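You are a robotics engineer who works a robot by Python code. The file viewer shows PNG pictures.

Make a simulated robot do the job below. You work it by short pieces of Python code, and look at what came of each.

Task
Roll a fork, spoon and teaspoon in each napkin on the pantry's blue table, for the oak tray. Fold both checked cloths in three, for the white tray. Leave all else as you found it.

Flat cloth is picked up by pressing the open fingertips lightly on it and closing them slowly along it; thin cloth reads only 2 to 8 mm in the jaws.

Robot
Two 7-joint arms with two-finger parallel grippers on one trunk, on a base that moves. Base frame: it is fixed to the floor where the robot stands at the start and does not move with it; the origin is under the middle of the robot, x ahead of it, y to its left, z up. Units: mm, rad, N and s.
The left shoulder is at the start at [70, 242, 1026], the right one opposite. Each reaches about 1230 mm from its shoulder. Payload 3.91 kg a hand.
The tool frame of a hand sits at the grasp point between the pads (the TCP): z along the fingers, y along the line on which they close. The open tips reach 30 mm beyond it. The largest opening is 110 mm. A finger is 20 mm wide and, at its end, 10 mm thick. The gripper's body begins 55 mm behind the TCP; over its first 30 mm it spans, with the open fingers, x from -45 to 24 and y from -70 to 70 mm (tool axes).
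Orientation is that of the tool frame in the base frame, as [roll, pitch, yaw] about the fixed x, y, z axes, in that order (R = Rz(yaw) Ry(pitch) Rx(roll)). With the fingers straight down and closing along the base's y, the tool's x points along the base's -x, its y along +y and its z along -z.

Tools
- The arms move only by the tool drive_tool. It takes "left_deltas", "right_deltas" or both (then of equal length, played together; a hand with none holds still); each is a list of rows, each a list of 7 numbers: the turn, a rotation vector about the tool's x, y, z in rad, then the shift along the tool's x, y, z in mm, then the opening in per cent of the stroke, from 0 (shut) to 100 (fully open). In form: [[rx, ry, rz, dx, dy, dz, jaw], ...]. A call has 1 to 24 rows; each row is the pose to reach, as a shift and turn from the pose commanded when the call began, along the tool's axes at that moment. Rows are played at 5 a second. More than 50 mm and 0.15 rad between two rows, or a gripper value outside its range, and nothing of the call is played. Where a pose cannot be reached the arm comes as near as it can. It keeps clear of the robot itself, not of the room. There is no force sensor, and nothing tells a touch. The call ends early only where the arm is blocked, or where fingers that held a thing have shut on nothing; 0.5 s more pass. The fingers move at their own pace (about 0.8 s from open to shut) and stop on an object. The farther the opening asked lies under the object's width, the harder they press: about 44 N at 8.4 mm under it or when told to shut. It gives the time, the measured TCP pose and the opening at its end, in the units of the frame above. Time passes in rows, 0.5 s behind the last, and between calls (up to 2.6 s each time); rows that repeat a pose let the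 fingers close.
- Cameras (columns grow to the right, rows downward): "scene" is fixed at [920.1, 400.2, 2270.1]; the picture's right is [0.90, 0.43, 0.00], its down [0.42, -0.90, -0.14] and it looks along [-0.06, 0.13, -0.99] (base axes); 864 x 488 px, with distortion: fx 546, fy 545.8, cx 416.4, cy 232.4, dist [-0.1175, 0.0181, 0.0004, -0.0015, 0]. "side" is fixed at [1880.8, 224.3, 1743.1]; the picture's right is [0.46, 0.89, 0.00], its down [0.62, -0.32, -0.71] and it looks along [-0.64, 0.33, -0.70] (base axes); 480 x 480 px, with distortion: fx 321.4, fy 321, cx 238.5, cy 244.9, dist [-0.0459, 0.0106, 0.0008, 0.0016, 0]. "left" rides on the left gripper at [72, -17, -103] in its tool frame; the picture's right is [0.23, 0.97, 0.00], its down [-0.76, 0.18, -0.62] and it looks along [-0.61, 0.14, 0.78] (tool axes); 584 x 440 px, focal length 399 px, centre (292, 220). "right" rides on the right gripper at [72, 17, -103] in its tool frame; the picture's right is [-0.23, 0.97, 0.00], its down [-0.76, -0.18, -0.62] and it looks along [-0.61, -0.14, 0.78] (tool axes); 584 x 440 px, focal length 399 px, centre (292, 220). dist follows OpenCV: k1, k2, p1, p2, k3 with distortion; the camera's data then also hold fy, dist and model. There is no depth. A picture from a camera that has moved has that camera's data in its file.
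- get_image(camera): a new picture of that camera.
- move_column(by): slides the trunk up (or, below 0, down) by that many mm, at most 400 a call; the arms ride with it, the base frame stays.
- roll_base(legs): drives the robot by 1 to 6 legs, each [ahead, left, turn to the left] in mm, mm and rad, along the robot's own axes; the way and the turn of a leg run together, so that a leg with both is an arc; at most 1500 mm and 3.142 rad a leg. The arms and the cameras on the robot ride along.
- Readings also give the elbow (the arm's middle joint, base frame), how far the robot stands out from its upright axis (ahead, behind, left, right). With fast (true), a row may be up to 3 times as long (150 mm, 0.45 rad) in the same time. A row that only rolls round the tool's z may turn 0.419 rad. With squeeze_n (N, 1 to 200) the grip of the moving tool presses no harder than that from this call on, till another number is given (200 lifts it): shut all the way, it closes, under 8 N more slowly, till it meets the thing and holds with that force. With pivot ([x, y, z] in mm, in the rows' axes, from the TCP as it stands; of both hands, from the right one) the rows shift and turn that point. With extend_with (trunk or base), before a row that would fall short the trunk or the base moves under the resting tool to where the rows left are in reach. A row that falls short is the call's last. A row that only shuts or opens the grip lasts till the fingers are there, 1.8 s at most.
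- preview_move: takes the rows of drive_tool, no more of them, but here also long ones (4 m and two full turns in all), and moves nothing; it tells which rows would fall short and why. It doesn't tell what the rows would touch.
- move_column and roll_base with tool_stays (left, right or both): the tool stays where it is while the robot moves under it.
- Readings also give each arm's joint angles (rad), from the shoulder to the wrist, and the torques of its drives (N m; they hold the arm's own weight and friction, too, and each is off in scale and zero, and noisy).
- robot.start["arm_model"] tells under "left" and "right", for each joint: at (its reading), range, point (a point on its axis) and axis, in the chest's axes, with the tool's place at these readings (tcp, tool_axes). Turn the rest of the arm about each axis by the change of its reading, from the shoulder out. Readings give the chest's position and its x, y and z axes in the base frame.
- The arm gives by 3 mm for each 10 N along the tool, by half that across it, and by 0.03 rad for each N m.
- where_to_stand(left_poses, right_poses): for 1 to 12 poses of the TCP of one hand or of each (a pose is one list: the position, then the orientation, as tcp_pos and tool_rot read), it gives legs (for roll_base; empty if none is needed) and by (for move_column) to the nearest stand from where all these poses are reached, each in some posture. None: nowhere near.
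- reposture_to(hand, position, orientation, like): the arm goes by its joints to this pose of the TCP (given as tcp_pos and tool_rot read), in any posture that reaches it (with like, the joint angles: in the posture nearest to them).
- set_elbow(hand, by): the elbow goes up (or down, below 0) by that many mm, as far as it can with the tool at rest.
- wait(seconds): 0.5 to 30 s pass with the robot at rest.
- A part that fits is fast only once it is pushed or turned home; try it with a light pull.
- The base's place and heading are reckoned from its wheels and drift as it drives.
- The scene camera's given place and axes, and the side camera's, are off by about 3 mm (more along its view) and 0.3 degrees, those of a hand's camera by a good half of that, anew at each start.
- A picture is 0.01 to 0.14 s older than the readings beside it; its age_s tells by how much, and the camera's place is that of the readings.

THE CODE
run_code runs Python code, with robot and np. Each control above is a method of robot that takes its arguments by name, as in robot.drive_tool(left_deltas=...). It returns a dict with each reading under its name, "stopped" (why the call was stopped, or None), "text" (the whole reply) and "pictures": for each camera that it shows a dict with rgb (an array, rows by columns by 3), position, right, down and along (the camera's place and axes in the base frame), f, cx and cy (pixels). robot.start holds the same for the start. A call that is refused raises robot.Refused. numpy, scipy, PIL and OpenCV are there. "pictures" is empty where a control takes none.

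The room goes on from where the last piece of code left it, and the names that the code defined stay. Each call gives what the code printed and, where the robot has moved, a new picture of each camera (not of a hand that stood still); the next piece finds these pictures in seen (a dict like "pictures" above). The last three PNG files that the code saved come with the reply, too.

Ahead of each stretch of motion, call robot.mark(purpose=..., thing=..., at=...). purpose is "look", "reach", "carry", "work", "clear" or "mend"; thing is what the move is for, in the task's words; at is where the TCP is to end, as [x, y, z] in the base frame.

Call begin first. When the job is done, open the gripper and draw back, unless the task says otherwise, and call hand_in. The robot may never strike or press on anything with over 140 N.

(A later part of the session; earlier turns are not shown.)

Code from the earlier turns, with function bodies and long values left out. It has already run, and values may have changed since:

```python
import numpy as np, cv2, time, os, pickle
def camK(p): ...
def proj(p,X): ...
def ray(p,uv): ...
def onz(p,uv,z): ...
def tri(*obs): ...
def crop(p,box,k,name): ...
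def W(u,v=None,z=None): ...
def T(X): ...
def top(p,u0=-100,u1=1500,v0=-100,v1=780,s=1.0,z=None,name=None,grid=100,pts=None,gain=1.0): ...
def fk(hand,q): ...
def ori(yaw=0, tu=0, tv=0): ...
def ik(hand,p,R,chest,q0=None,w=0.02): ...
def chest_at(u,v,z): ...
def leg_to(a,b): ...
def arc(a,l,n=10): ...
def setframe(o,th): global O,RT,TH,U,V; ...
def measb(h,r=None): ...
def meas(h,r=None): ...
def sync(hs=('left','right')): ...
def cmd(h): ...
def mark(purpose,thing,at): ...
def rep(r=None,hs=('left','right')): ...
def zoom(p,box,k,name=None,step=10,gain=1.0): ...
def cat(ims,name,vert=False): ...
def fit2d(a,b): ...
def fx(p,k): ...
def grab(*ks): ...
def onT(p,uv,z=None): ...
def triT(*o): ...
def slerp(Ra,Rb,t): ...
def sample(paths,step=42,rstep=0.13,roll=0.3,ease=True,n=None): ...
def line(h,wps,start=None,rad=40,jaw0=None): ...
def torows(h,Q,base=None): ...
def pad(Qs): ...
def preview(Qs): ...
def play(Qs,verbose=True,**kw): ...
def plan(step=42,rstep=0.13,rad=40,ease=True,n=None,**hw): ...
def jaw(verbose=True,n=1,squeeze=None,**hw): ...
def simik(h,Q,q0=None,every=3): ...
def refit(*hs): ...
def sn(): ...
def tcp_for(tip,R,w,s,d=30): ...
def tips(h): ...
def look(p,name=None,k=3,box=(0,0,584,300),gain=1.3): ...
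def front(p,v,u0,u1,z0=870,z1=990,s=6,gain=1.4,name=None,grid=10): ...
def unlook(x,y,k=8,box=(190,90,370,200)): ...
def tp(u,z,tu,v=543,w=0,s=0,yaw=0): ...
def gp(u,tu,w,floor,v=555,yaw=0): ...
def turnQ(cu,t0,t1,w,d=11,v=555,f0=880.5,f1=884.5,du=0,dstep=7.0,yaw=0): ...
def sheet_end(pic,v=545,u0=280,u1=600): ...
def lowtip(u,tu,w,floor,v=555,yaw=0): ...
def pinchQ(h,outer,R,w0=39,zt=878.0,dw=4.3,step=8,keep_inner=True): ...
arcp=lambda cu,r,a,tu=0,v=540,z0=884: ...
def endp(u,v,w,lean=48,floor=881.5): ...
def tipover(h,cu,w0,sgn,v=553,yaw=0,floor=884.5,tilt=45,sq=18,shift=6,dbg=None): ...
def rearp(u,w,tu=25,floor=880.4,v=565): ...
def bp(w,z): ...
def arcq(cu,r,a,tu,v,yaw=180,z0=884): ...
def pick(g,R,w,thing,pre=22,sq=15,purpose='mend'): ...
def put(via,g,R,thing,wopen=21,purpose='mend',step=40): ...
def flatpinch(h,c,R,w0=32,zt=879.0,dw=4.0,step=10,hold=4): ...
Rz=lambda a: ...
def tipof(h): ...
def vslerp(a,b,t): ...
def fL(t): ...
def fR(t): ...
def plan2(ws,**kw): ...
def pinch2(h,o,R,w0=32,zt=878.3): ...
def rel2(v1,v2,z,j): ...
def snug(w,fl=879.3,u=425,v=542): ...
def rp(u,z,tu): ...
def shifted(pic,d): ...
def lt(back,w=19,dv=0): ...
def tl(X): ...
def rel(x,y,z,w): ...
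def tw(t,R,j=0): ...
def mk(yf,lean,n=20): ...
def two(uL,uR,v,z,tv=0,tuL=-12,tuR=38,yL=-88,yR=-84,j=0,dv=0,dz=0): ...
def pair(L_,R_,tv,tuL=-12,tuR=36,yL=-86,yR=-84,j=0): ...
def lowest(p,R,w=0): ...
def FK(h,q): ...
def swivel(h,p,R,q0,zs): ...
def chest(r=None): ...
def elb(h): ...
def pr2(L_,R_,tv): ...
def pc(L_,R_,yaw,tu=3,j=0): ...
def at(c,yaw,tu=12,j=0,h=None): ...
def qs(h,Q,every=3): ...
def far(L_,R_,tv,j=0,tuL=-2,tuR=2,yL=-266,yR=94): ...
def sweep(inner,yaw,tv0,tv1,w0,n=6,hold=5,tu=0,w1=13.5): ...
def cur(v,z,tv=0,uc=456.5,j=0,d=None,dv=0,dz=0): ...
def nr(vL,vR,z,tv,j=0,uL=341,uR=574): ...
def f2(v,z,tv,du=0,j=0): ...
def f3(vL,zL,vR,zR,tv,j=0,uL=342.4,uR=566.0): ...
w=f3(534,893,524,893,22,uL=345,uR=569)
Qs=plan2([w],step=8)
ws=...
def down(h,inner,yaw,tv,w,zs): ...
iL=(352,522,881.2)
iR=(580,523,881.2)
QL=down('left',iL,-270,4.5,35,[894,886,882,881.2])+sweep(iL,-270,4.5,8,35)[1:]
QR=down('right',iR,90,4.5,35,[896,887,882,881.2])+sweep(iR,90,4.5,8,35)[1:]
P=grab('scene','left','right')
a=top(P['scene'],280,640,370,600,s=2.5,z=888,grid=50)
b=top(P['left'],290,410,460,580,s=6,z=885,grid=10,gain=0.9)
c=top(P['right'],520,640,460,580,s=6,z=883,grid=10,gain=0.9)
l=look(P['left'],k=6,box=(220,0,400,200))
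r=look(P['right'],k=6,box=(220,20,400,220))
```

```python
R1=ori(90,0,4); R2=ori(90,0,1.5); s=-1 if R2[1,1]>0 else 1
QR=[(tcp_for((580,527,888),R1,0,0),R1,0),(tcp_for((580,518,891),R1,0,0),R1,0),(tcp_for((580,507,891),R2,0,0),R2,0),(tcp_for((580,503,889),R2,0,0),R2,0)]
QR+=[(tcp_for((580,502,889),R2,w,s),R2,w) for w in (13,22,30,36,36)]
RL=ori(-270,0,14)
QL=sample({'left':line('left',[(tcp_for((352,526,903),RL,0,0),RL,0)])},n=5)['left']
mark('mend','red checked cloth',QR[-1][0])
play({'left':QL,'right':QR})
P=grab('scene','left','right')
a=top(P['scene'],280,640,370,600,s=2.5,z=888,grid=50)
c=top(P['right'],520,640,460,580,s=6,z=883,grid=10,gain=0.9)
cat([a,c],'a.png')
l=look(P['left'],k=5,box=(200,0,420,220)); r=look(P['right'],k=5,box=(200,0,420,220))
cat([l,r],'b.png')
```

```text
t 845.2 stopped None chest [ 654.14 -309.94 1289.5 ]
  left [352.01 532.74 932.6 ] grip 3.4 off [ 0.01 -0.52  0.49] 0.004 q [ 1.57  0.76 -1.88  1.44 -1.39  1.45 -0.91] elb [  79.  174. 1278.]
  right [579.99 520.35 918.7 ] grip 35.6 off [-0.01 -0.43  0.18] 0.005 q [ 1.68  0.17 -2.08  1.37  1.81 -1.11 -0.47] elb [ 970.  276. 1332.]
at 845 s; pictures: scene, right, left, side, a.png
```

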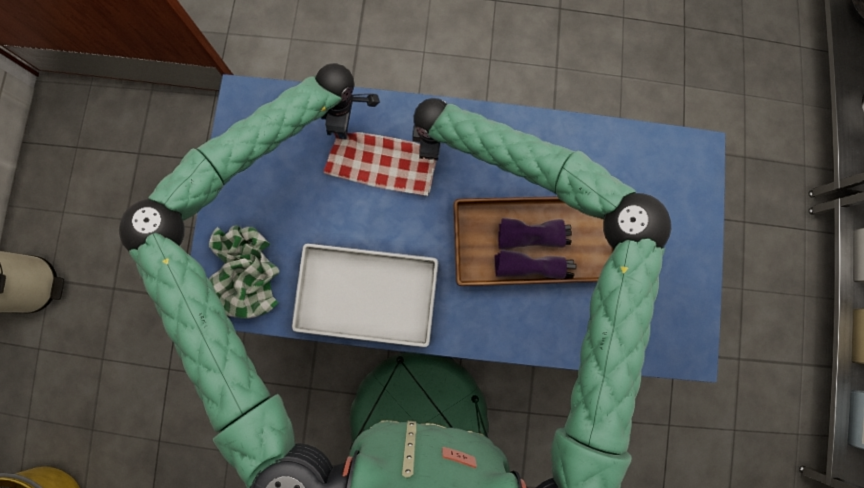

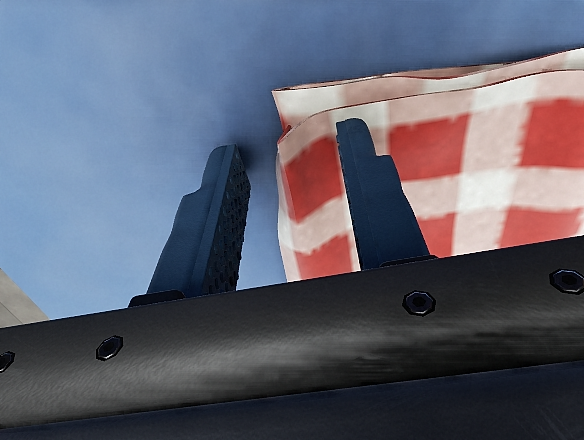

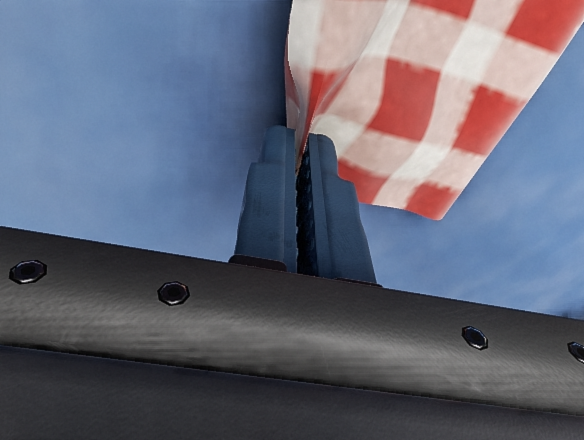

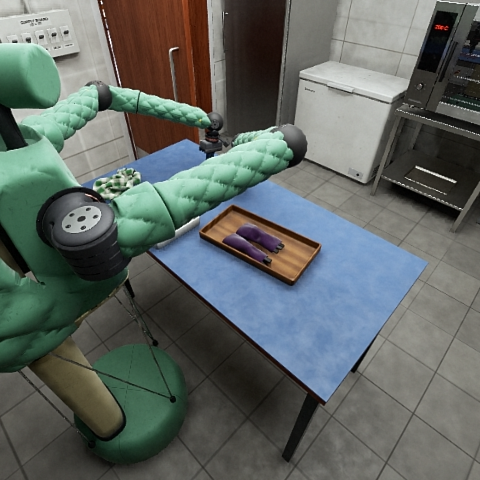

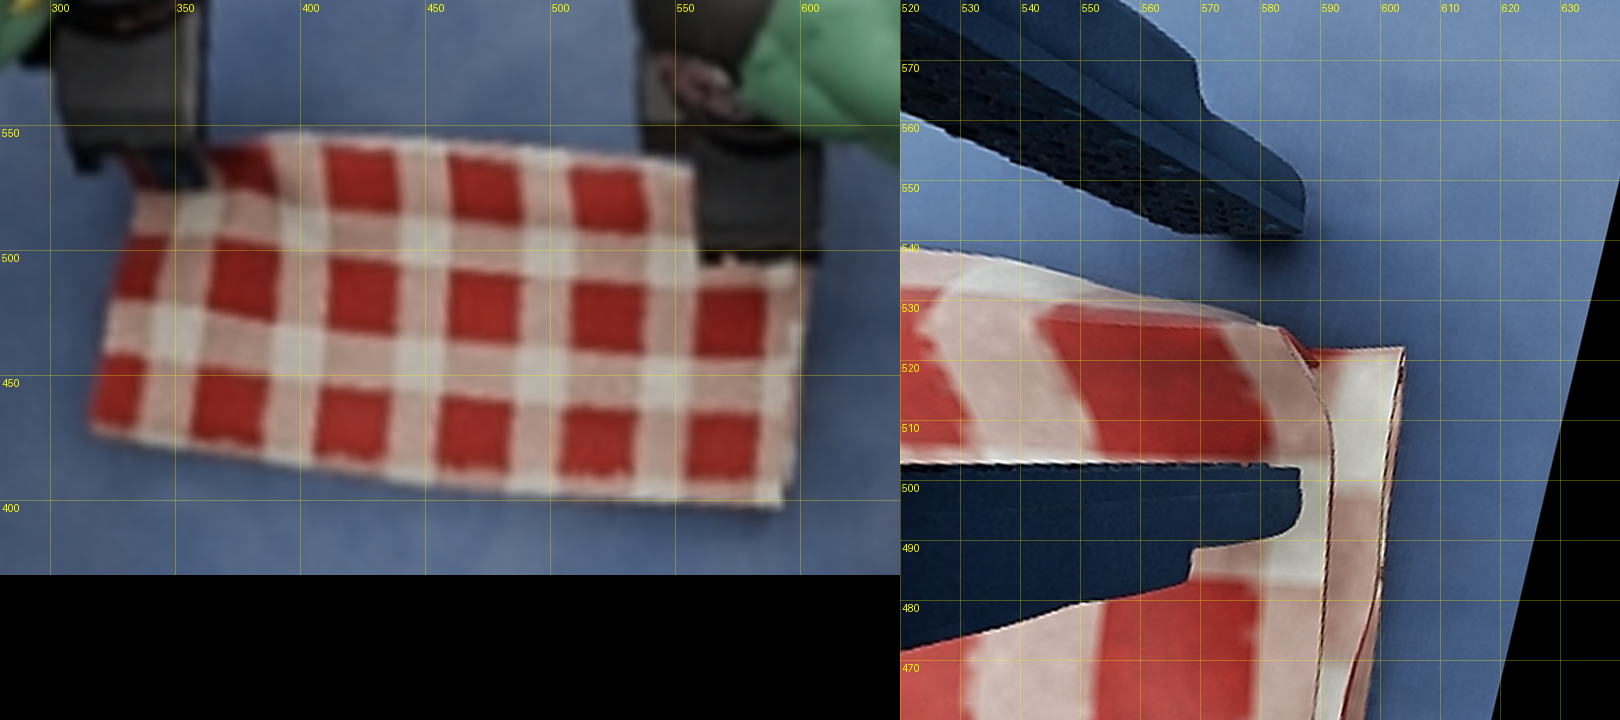

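View /workdir/runs/start0/b.png

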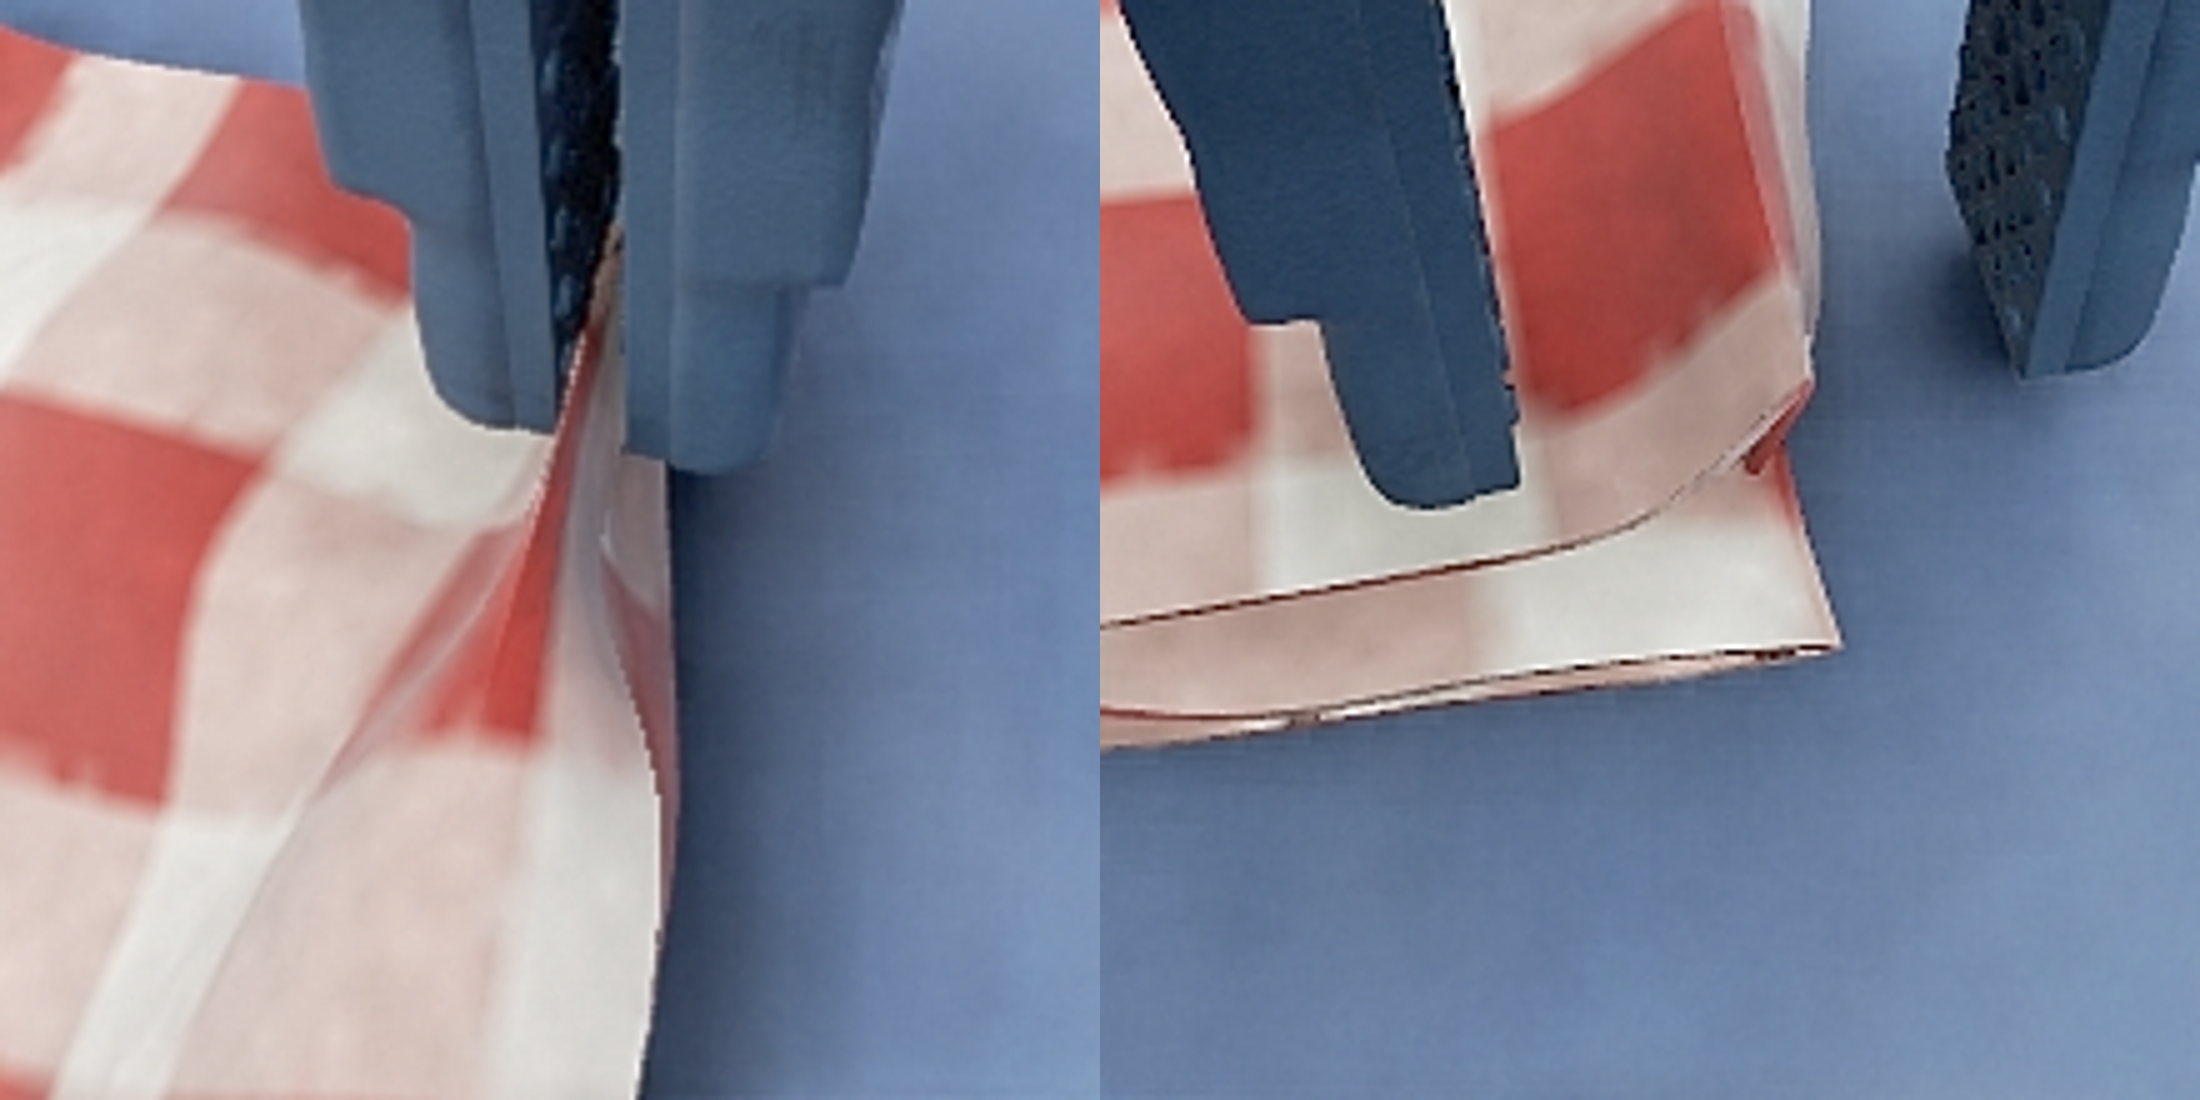

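```python
refit('right')
iR=(570,494,880.2)
QR=down('right',(574,497),86,1.0,38,[891])+down('right',iR,85,1.0,38,[890,884,880.2,880.2])
SW=sweep(iR,85,1.0,2.5,38,n=7)
play({'right':QR})
P1=grab('right')
play({'right':SW[1:5]})
P=grab('right')
l=look(P1['right'],k=5,box=(200,0,420,220)); r=look(P['right'],k=5,box=(200,0,420,220))
cat([l,r],'b.png')
```

```text
t 846.6 stopped None chest [ 653.79 -310.88 1287.5 ]
  right [571.83 513.36 912.7 ] grip 38.7 off [ 0.18 -0.09  2.83] 0.008 q [ 1.69  0.15 -2.1   1.38  1.81 -1.11 -0.37] elb [ 962.  277. 1332.]
t 847.8 stopped None chest [ 654.14 -310.79 1287.5 ]
  right [571.31 505.98 912.7 ] grip 21.3 off [0.37 0.14 2.89] 0.002 q [ 1.68  0.16 -2.09  1.39  1.81 -1.11 -0.36] elb [ 965.  276. 1331.]
at 848 s; pictures: scene, right, side
```

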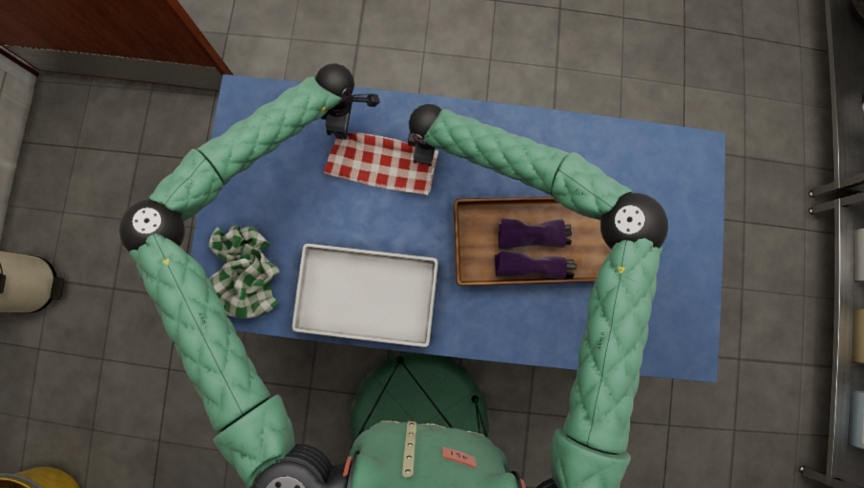

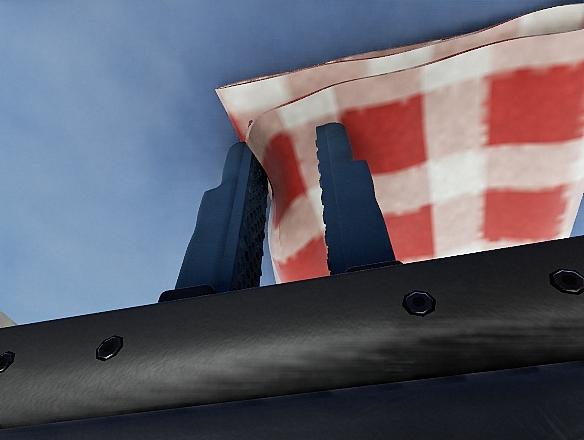

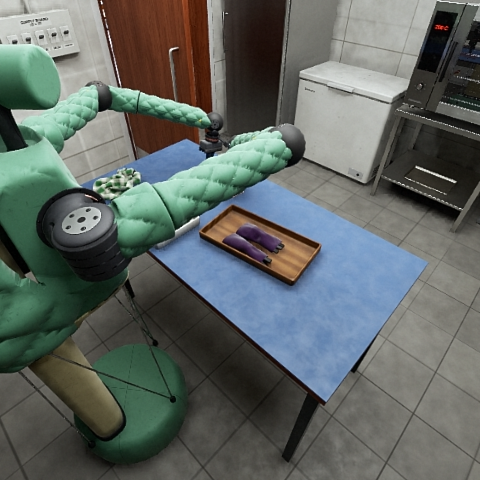

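View /workdir/runs/start0/b.png

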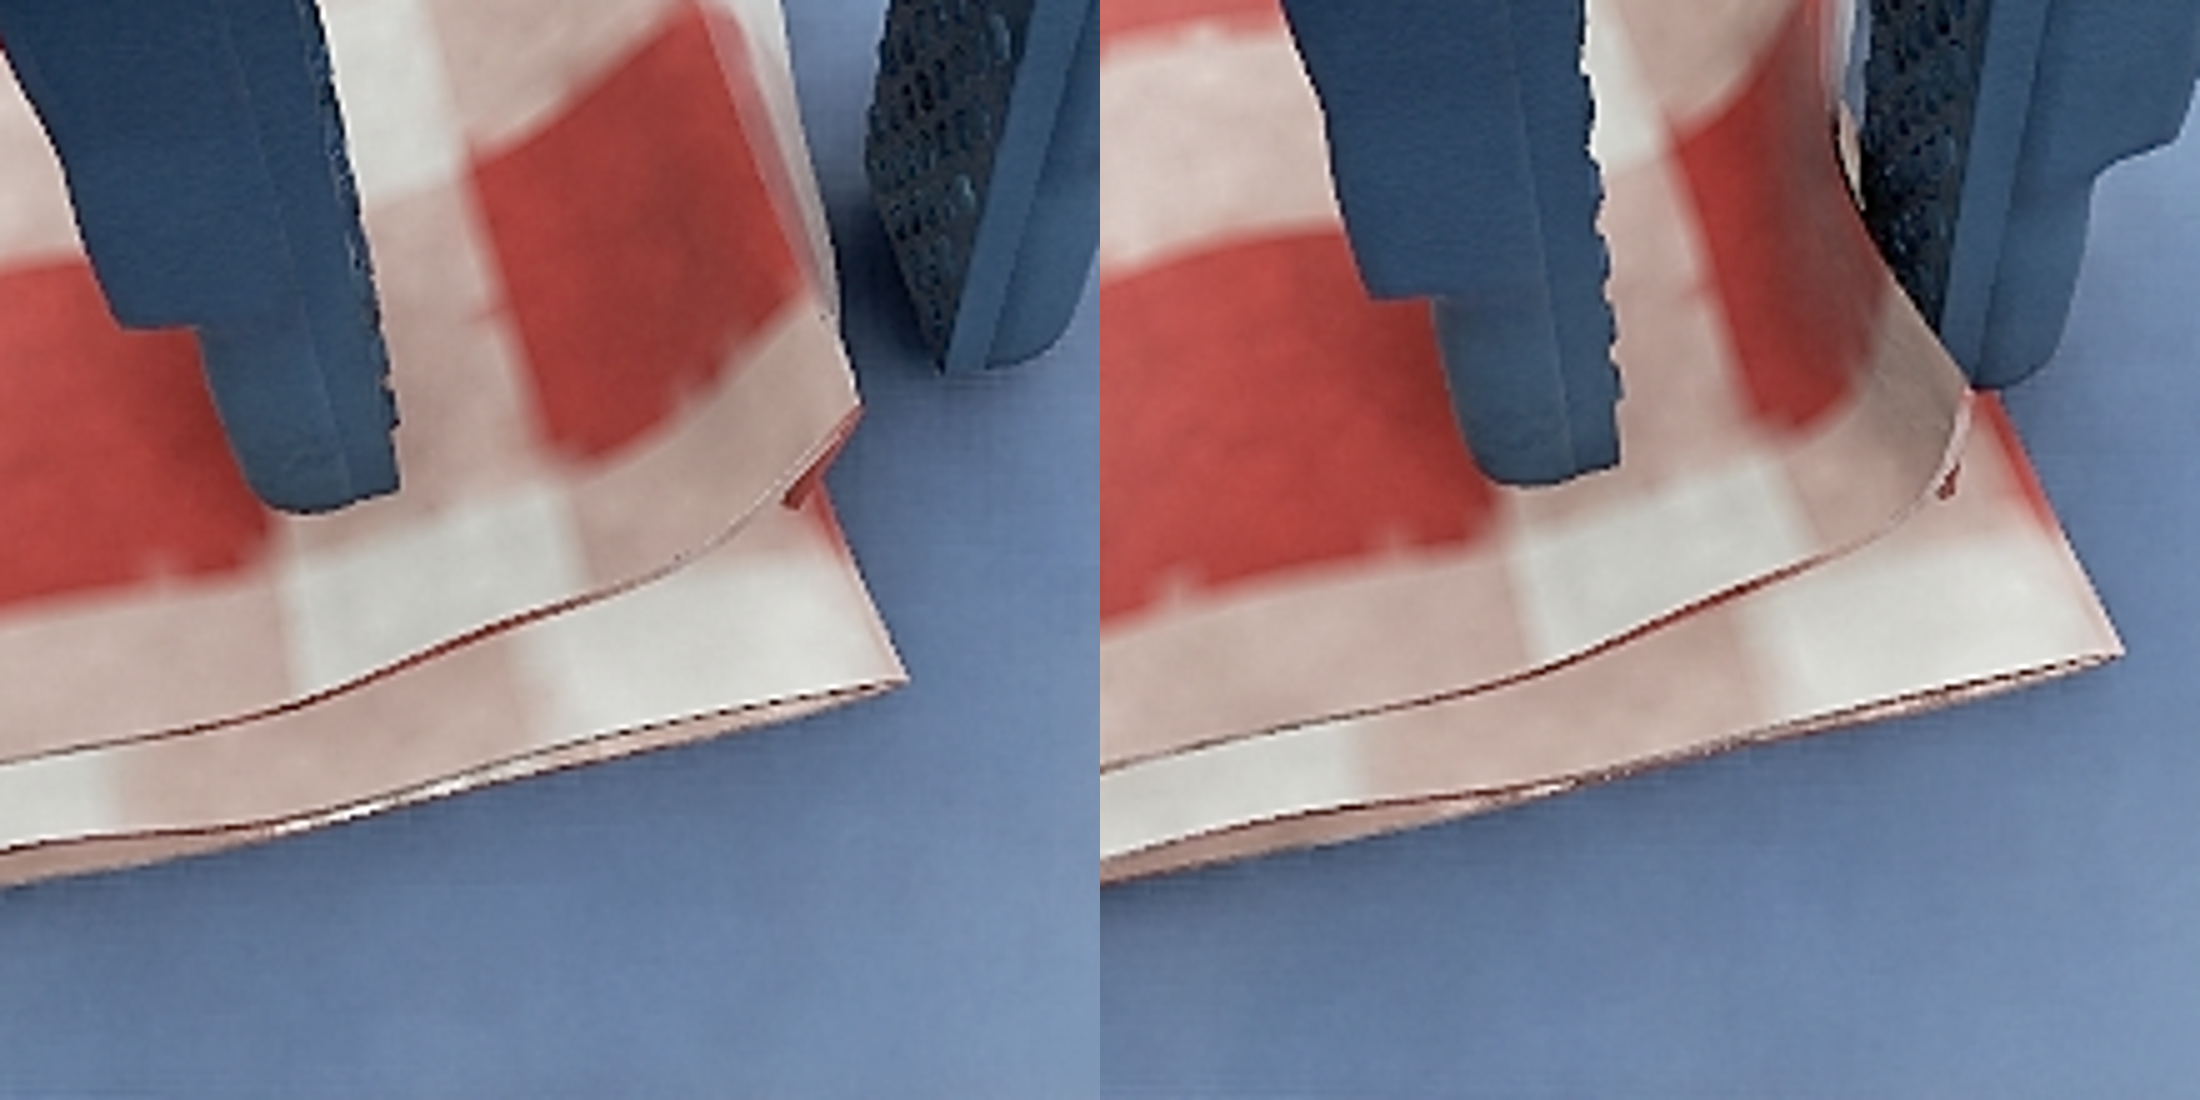

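```python
def tz(h):
    a,b=tips(h); o,i=(a,b) if a[1]>b[1] else (b,a); print(h,'outer',o.round(2),'inner',i.round(2)); return o,i
tz('right')
R=ori(85,0,1); s=-1 if R[1,1]>0 else 1
Q=[(tcp_for(iR,R,w,s),R,w) for w in (29,37)]
R=ori(85,0,5.5)
Q+=[(tcp_for((570,494,881.2),R,37,s),R,37)]*2
play({'right':Q}); tz('right')
P=grab('right'); look(P['right'],k=5,box=(200,0,420,220),name='b.png')
```

```text
right outer [572.26 515.57 882.36] inner [570.37 494.36 883.07]
t 848.8 stopped None chest [ 654.18 -310.7  1289.  ]
  right [571.35 514.93 912.6 ] grip 37.2 off [-0.26 -0.29  3.3 ] 0.004 q [ 1.66  0.15 -2.07  1.33  1.87 -1.16 -0.43] elb [ 960.  278. 1321.]
right outer [572.99 530.53 880.98] inner [569.61 493.65 884.49]
at 849 s; pictures: scene, right, side, b.png
```

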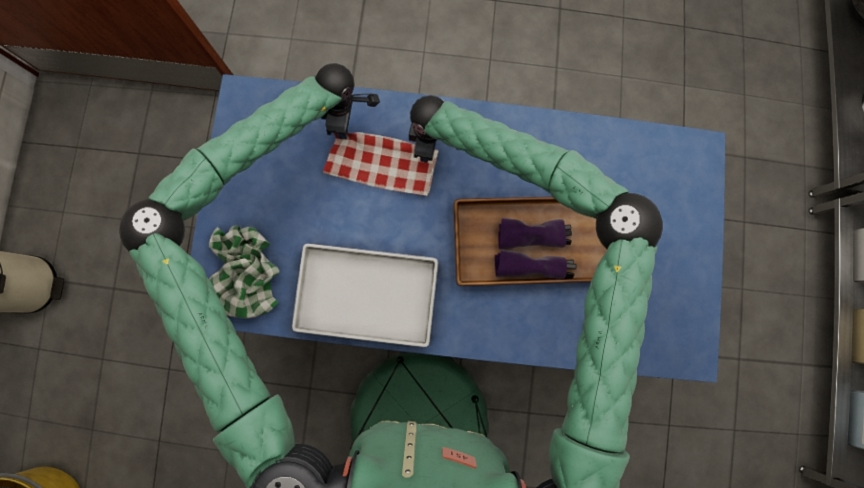

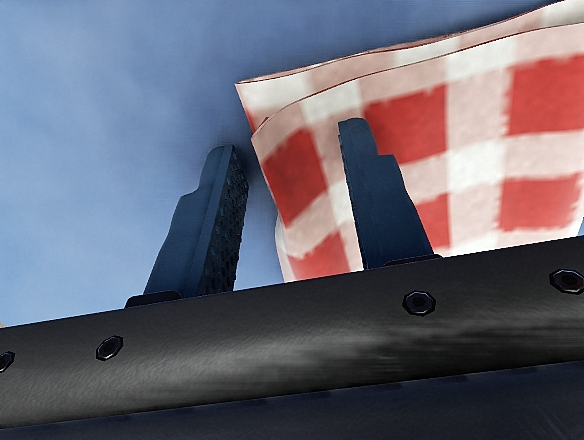

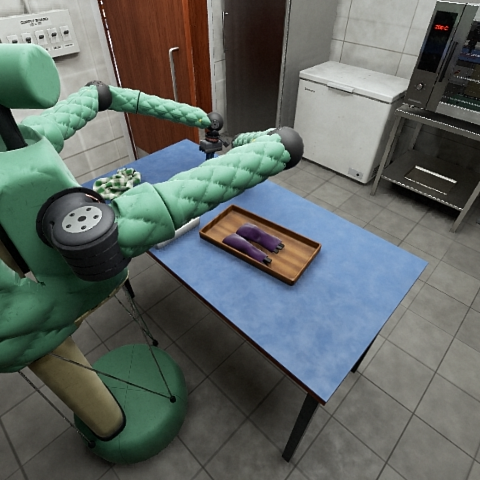

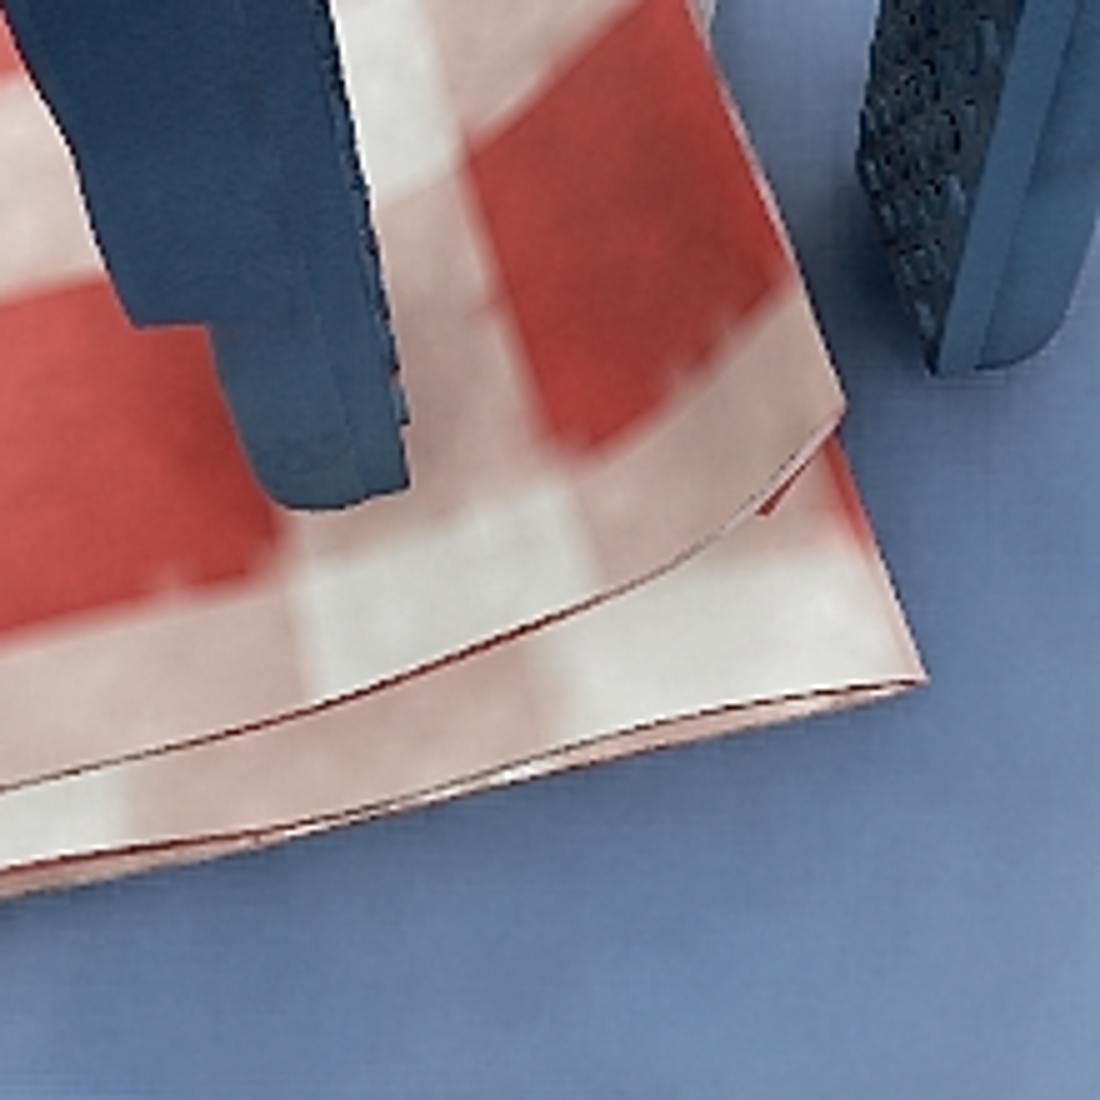

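```python
def sweepd(inner,yaw,ws,d=1.9,tu=0):
    Q=[]
    for w in ws:
        tv=np.degrees(np.arcsin((d+0.3)/(w+5.0)))
        R=ori(yaw,tu,tv); s=-1 if R[1,1]>0 else 1
        Q.append((tcp_for(inner,R,w,s),R,w))
    return Q
iR=(570,494,879.2)
Q=sweepd(iR,85,[37,33,29,25,21])
play({'right':Q},squeeze_n=50); tz('right')
P=grab('right'); look(P['right'],k=5,box=(200,0,420,220),name='b.png')
```

```text
t 850.2 stopped None chest [ 654.01 -310.85 1288.7 ]
  right [570.77 508.53 912.  ] grip 20.8 off [-0.14  1.57  3.79] 0.005 q [ 1.67  0.15 -2.08  1.35  1.85 -1.15 -0.41] elb [ 962.  277. 1323.]
right outer [571.76 516.42 881.26] inner [569.97 495.77 882.94]
at 850 s; pictures: scene, right, side, b.png
```

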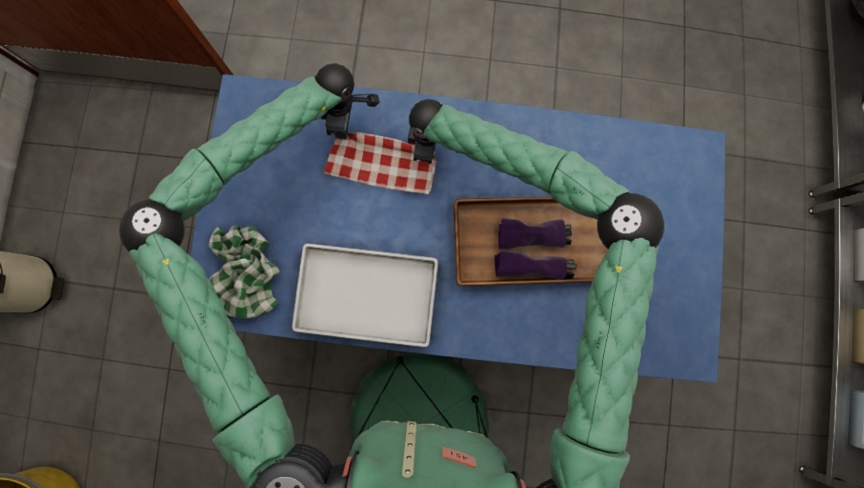

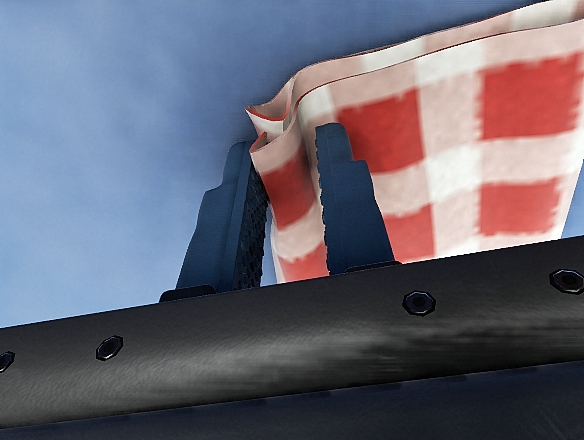

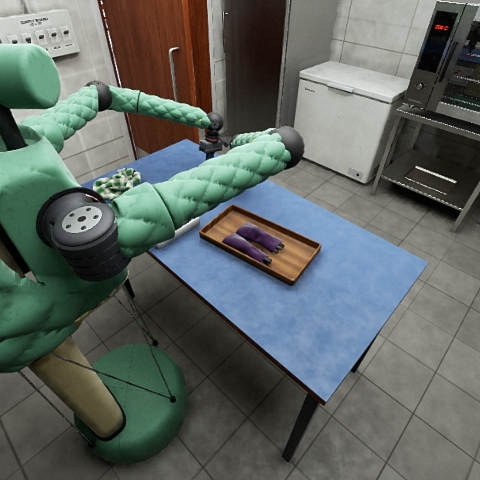

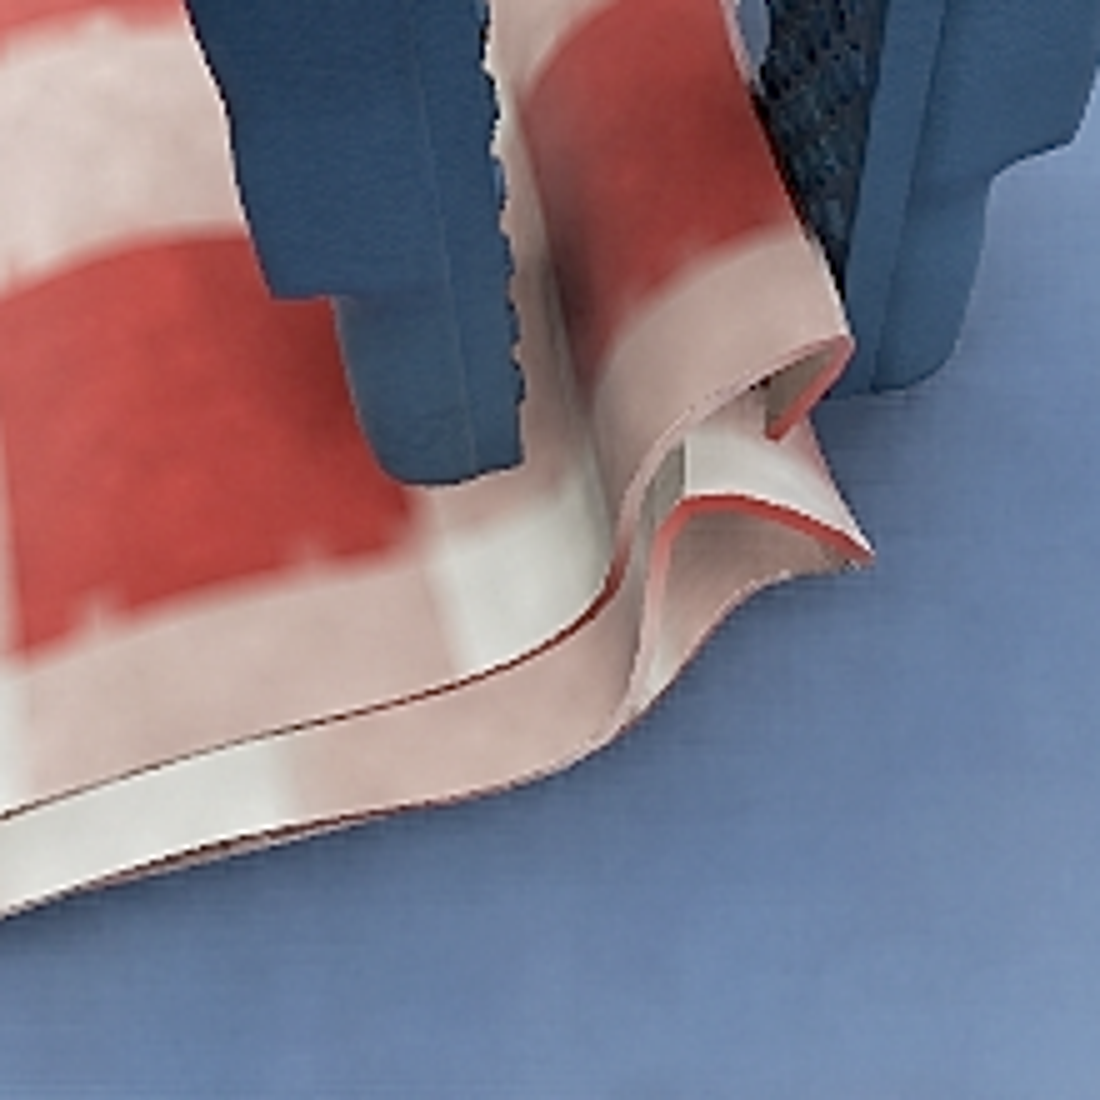

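```python
QR=sweepd(iR,85,[17,13.5]); p,R,_=QR[-1]; QR+=[(p+[0,0,1.5],R,0)]*5
RL=ori(-272,0,2)
QL=sample({'left':line('left',[(tcp_for((350,503,893),RL,0,0),RL,0)])},n=6)['left']
play({'left':QL,'right':QR},squeeze_n=35); tz('right')
P=grab('scene','left','right')
a=top(P['scene'],280,640,370,600,s=2.5,z=888,grid=50)
c=top(P['left'],290,410,460,580,s=6,z=883,grid=10,gain=0.9)
cat([a,c],'a.png')
l=look(P['left'],k=5,box=(200,0,420,220)); r=look(P['right'],k=5,box=(200,0,420,220))
cat([l,r],'b.png')
```

```text
t 852.0 stopped None chest [ 653.86 -311.54 1288.8 ]
  left [350.06 503.25 924.  ] grip 3.4 off [ 0.06 -0.79  1.02] 0.003 q [ 1.57  0.85 -1.89  1.63 -1.57  1.28 -0.81] elb [  41.  140. 1279.]
  right [569.96 504.35 912.4 ] grip 5.2 off [-0.63  0.1   2.71] 0.008 q [ 1.66  0.15 -2.06  1.34  1.88 -1.19 -0.43] elb [ 961.  277. 1318.]
right outer [570.41 503.28 882.31] inner [569.96 498.14 882.94]
at 852 s; pictures: scene, right, left, side, a.png
```

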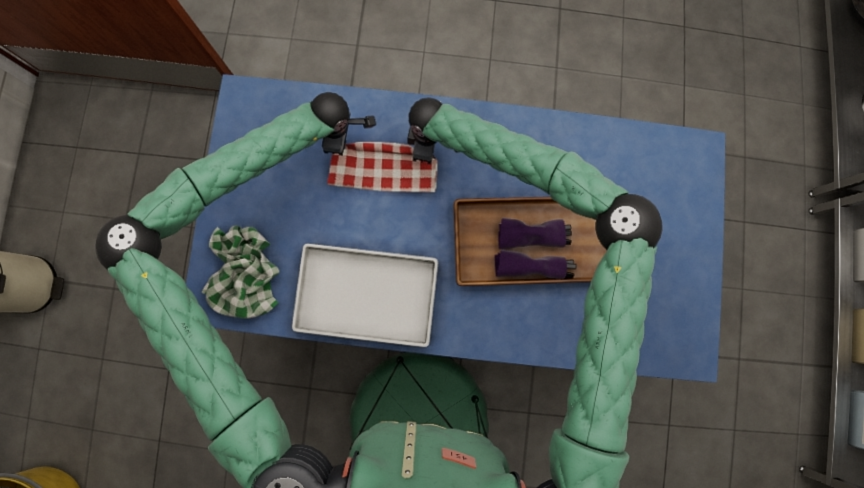

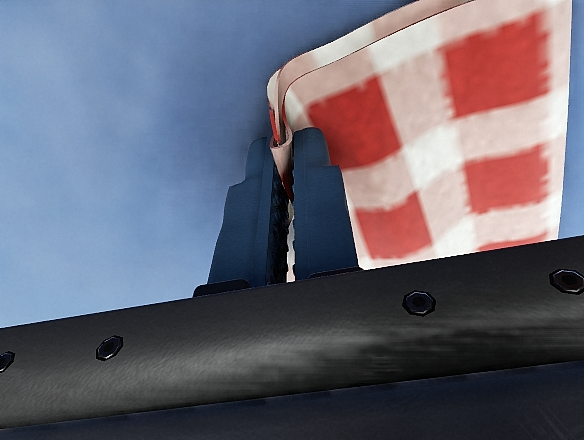

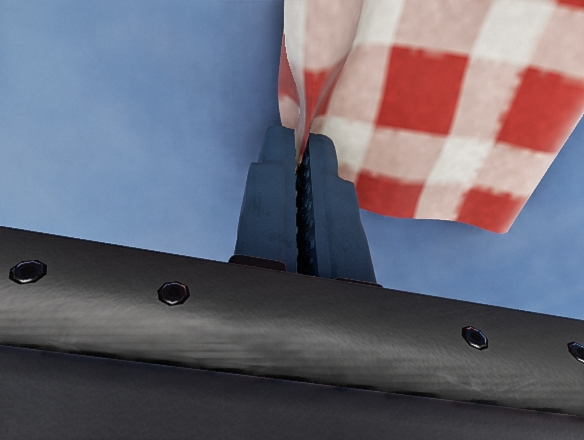

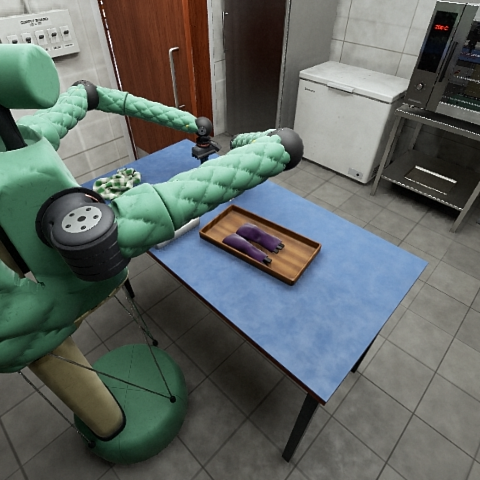

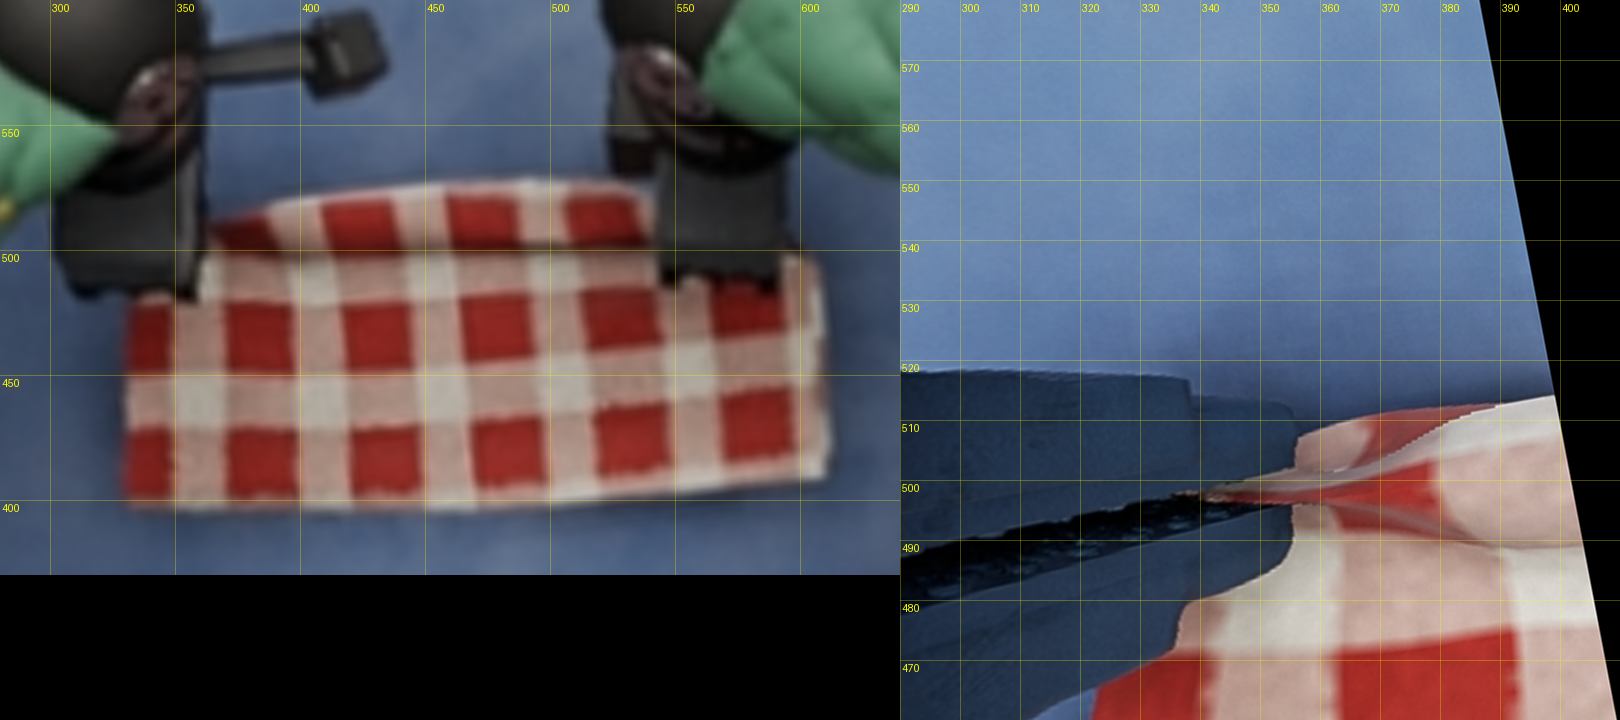

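View /workdir/runs/start0/b.png

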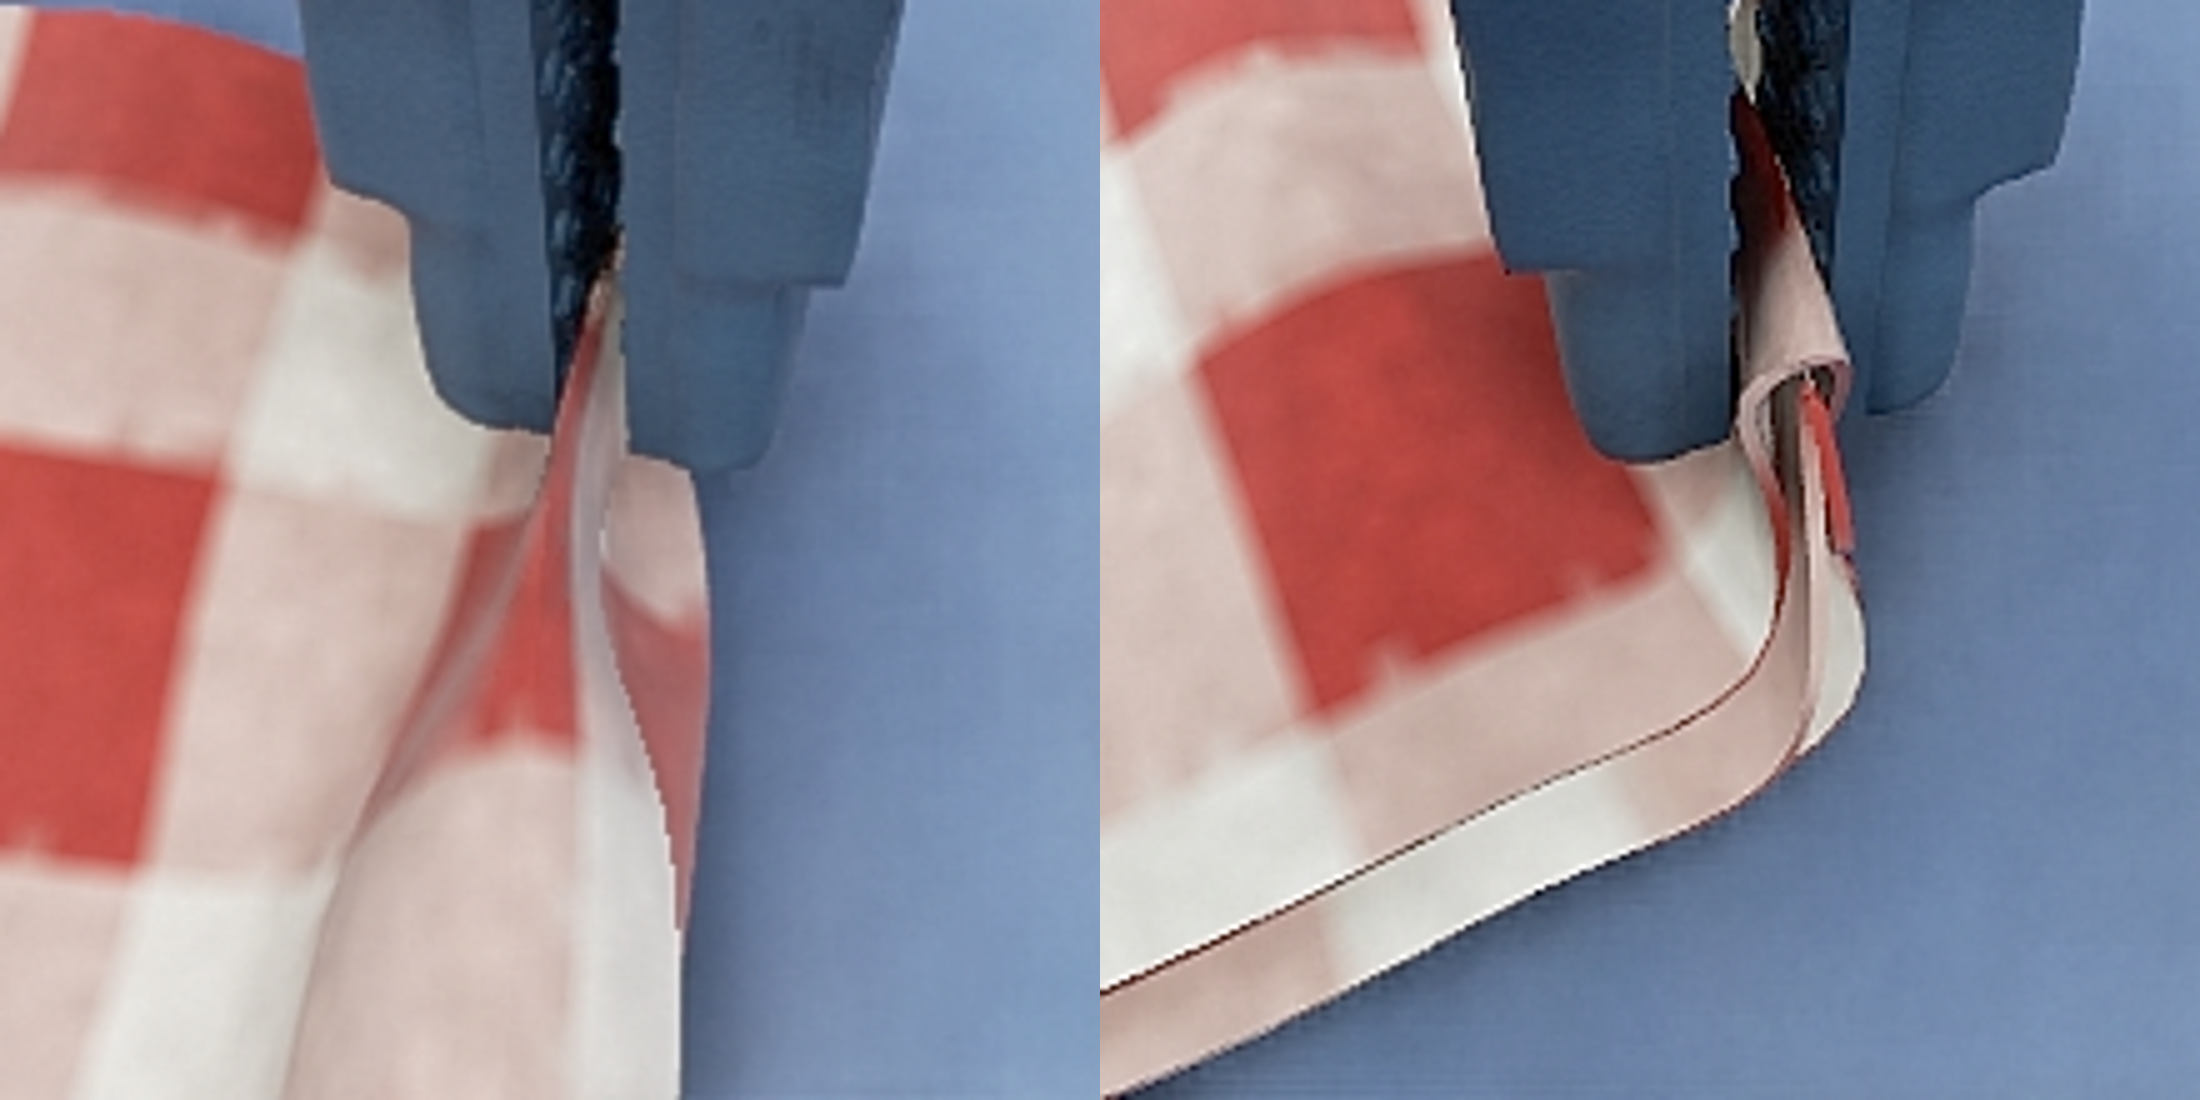

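```python
D=220
ws=[far((350,498,915),(570,497,915),10,yL=-271,yR=88,tuL=-1,tuR=1),far((350,478,960),(570,478,960),20,yL=-270,yR=90,tuL=-1,tuR=1)]
Qs=plan2(ws,step=20,rstep=0.1,rad=20)
mark('carry','red checked cloth',ws[-1][1][0])
play(Qs)
P=grab('scene','left','right','side')
a=top(P['scene'],280,640,370,600,s=2.5,z=888,grid=50,name='a.png')
l=look(P['left'],k=3.5,box=(120,0,450,280)); r=look(P['right'],k=3.5,box=(120,0,450,280))
cat([l,r],'b.png')
```

```text
t 853.6 stopped None chest [ 654.   -310.32 1288.5 ]
  left [350.22 487.4  989.  ] grip 3.4 off [ 0.74 -0.86  0.81] 0.005 q [ 1.63  0.81 -1.87  1.54 -1.28  1.57 -0.87] elb [  56.  154. 1303.]
  right [570.61 488.09 987.9 ] grip 4.7 off [ 0.09 -0.17 -0.29] 0.004 q [ 1.68  0.17 -1.97  1.31  2.09 -1.4  -0.59] elb [ 972.  275. 1335.]
at 854 s; pictures: scene, right, left, side, a.png
```

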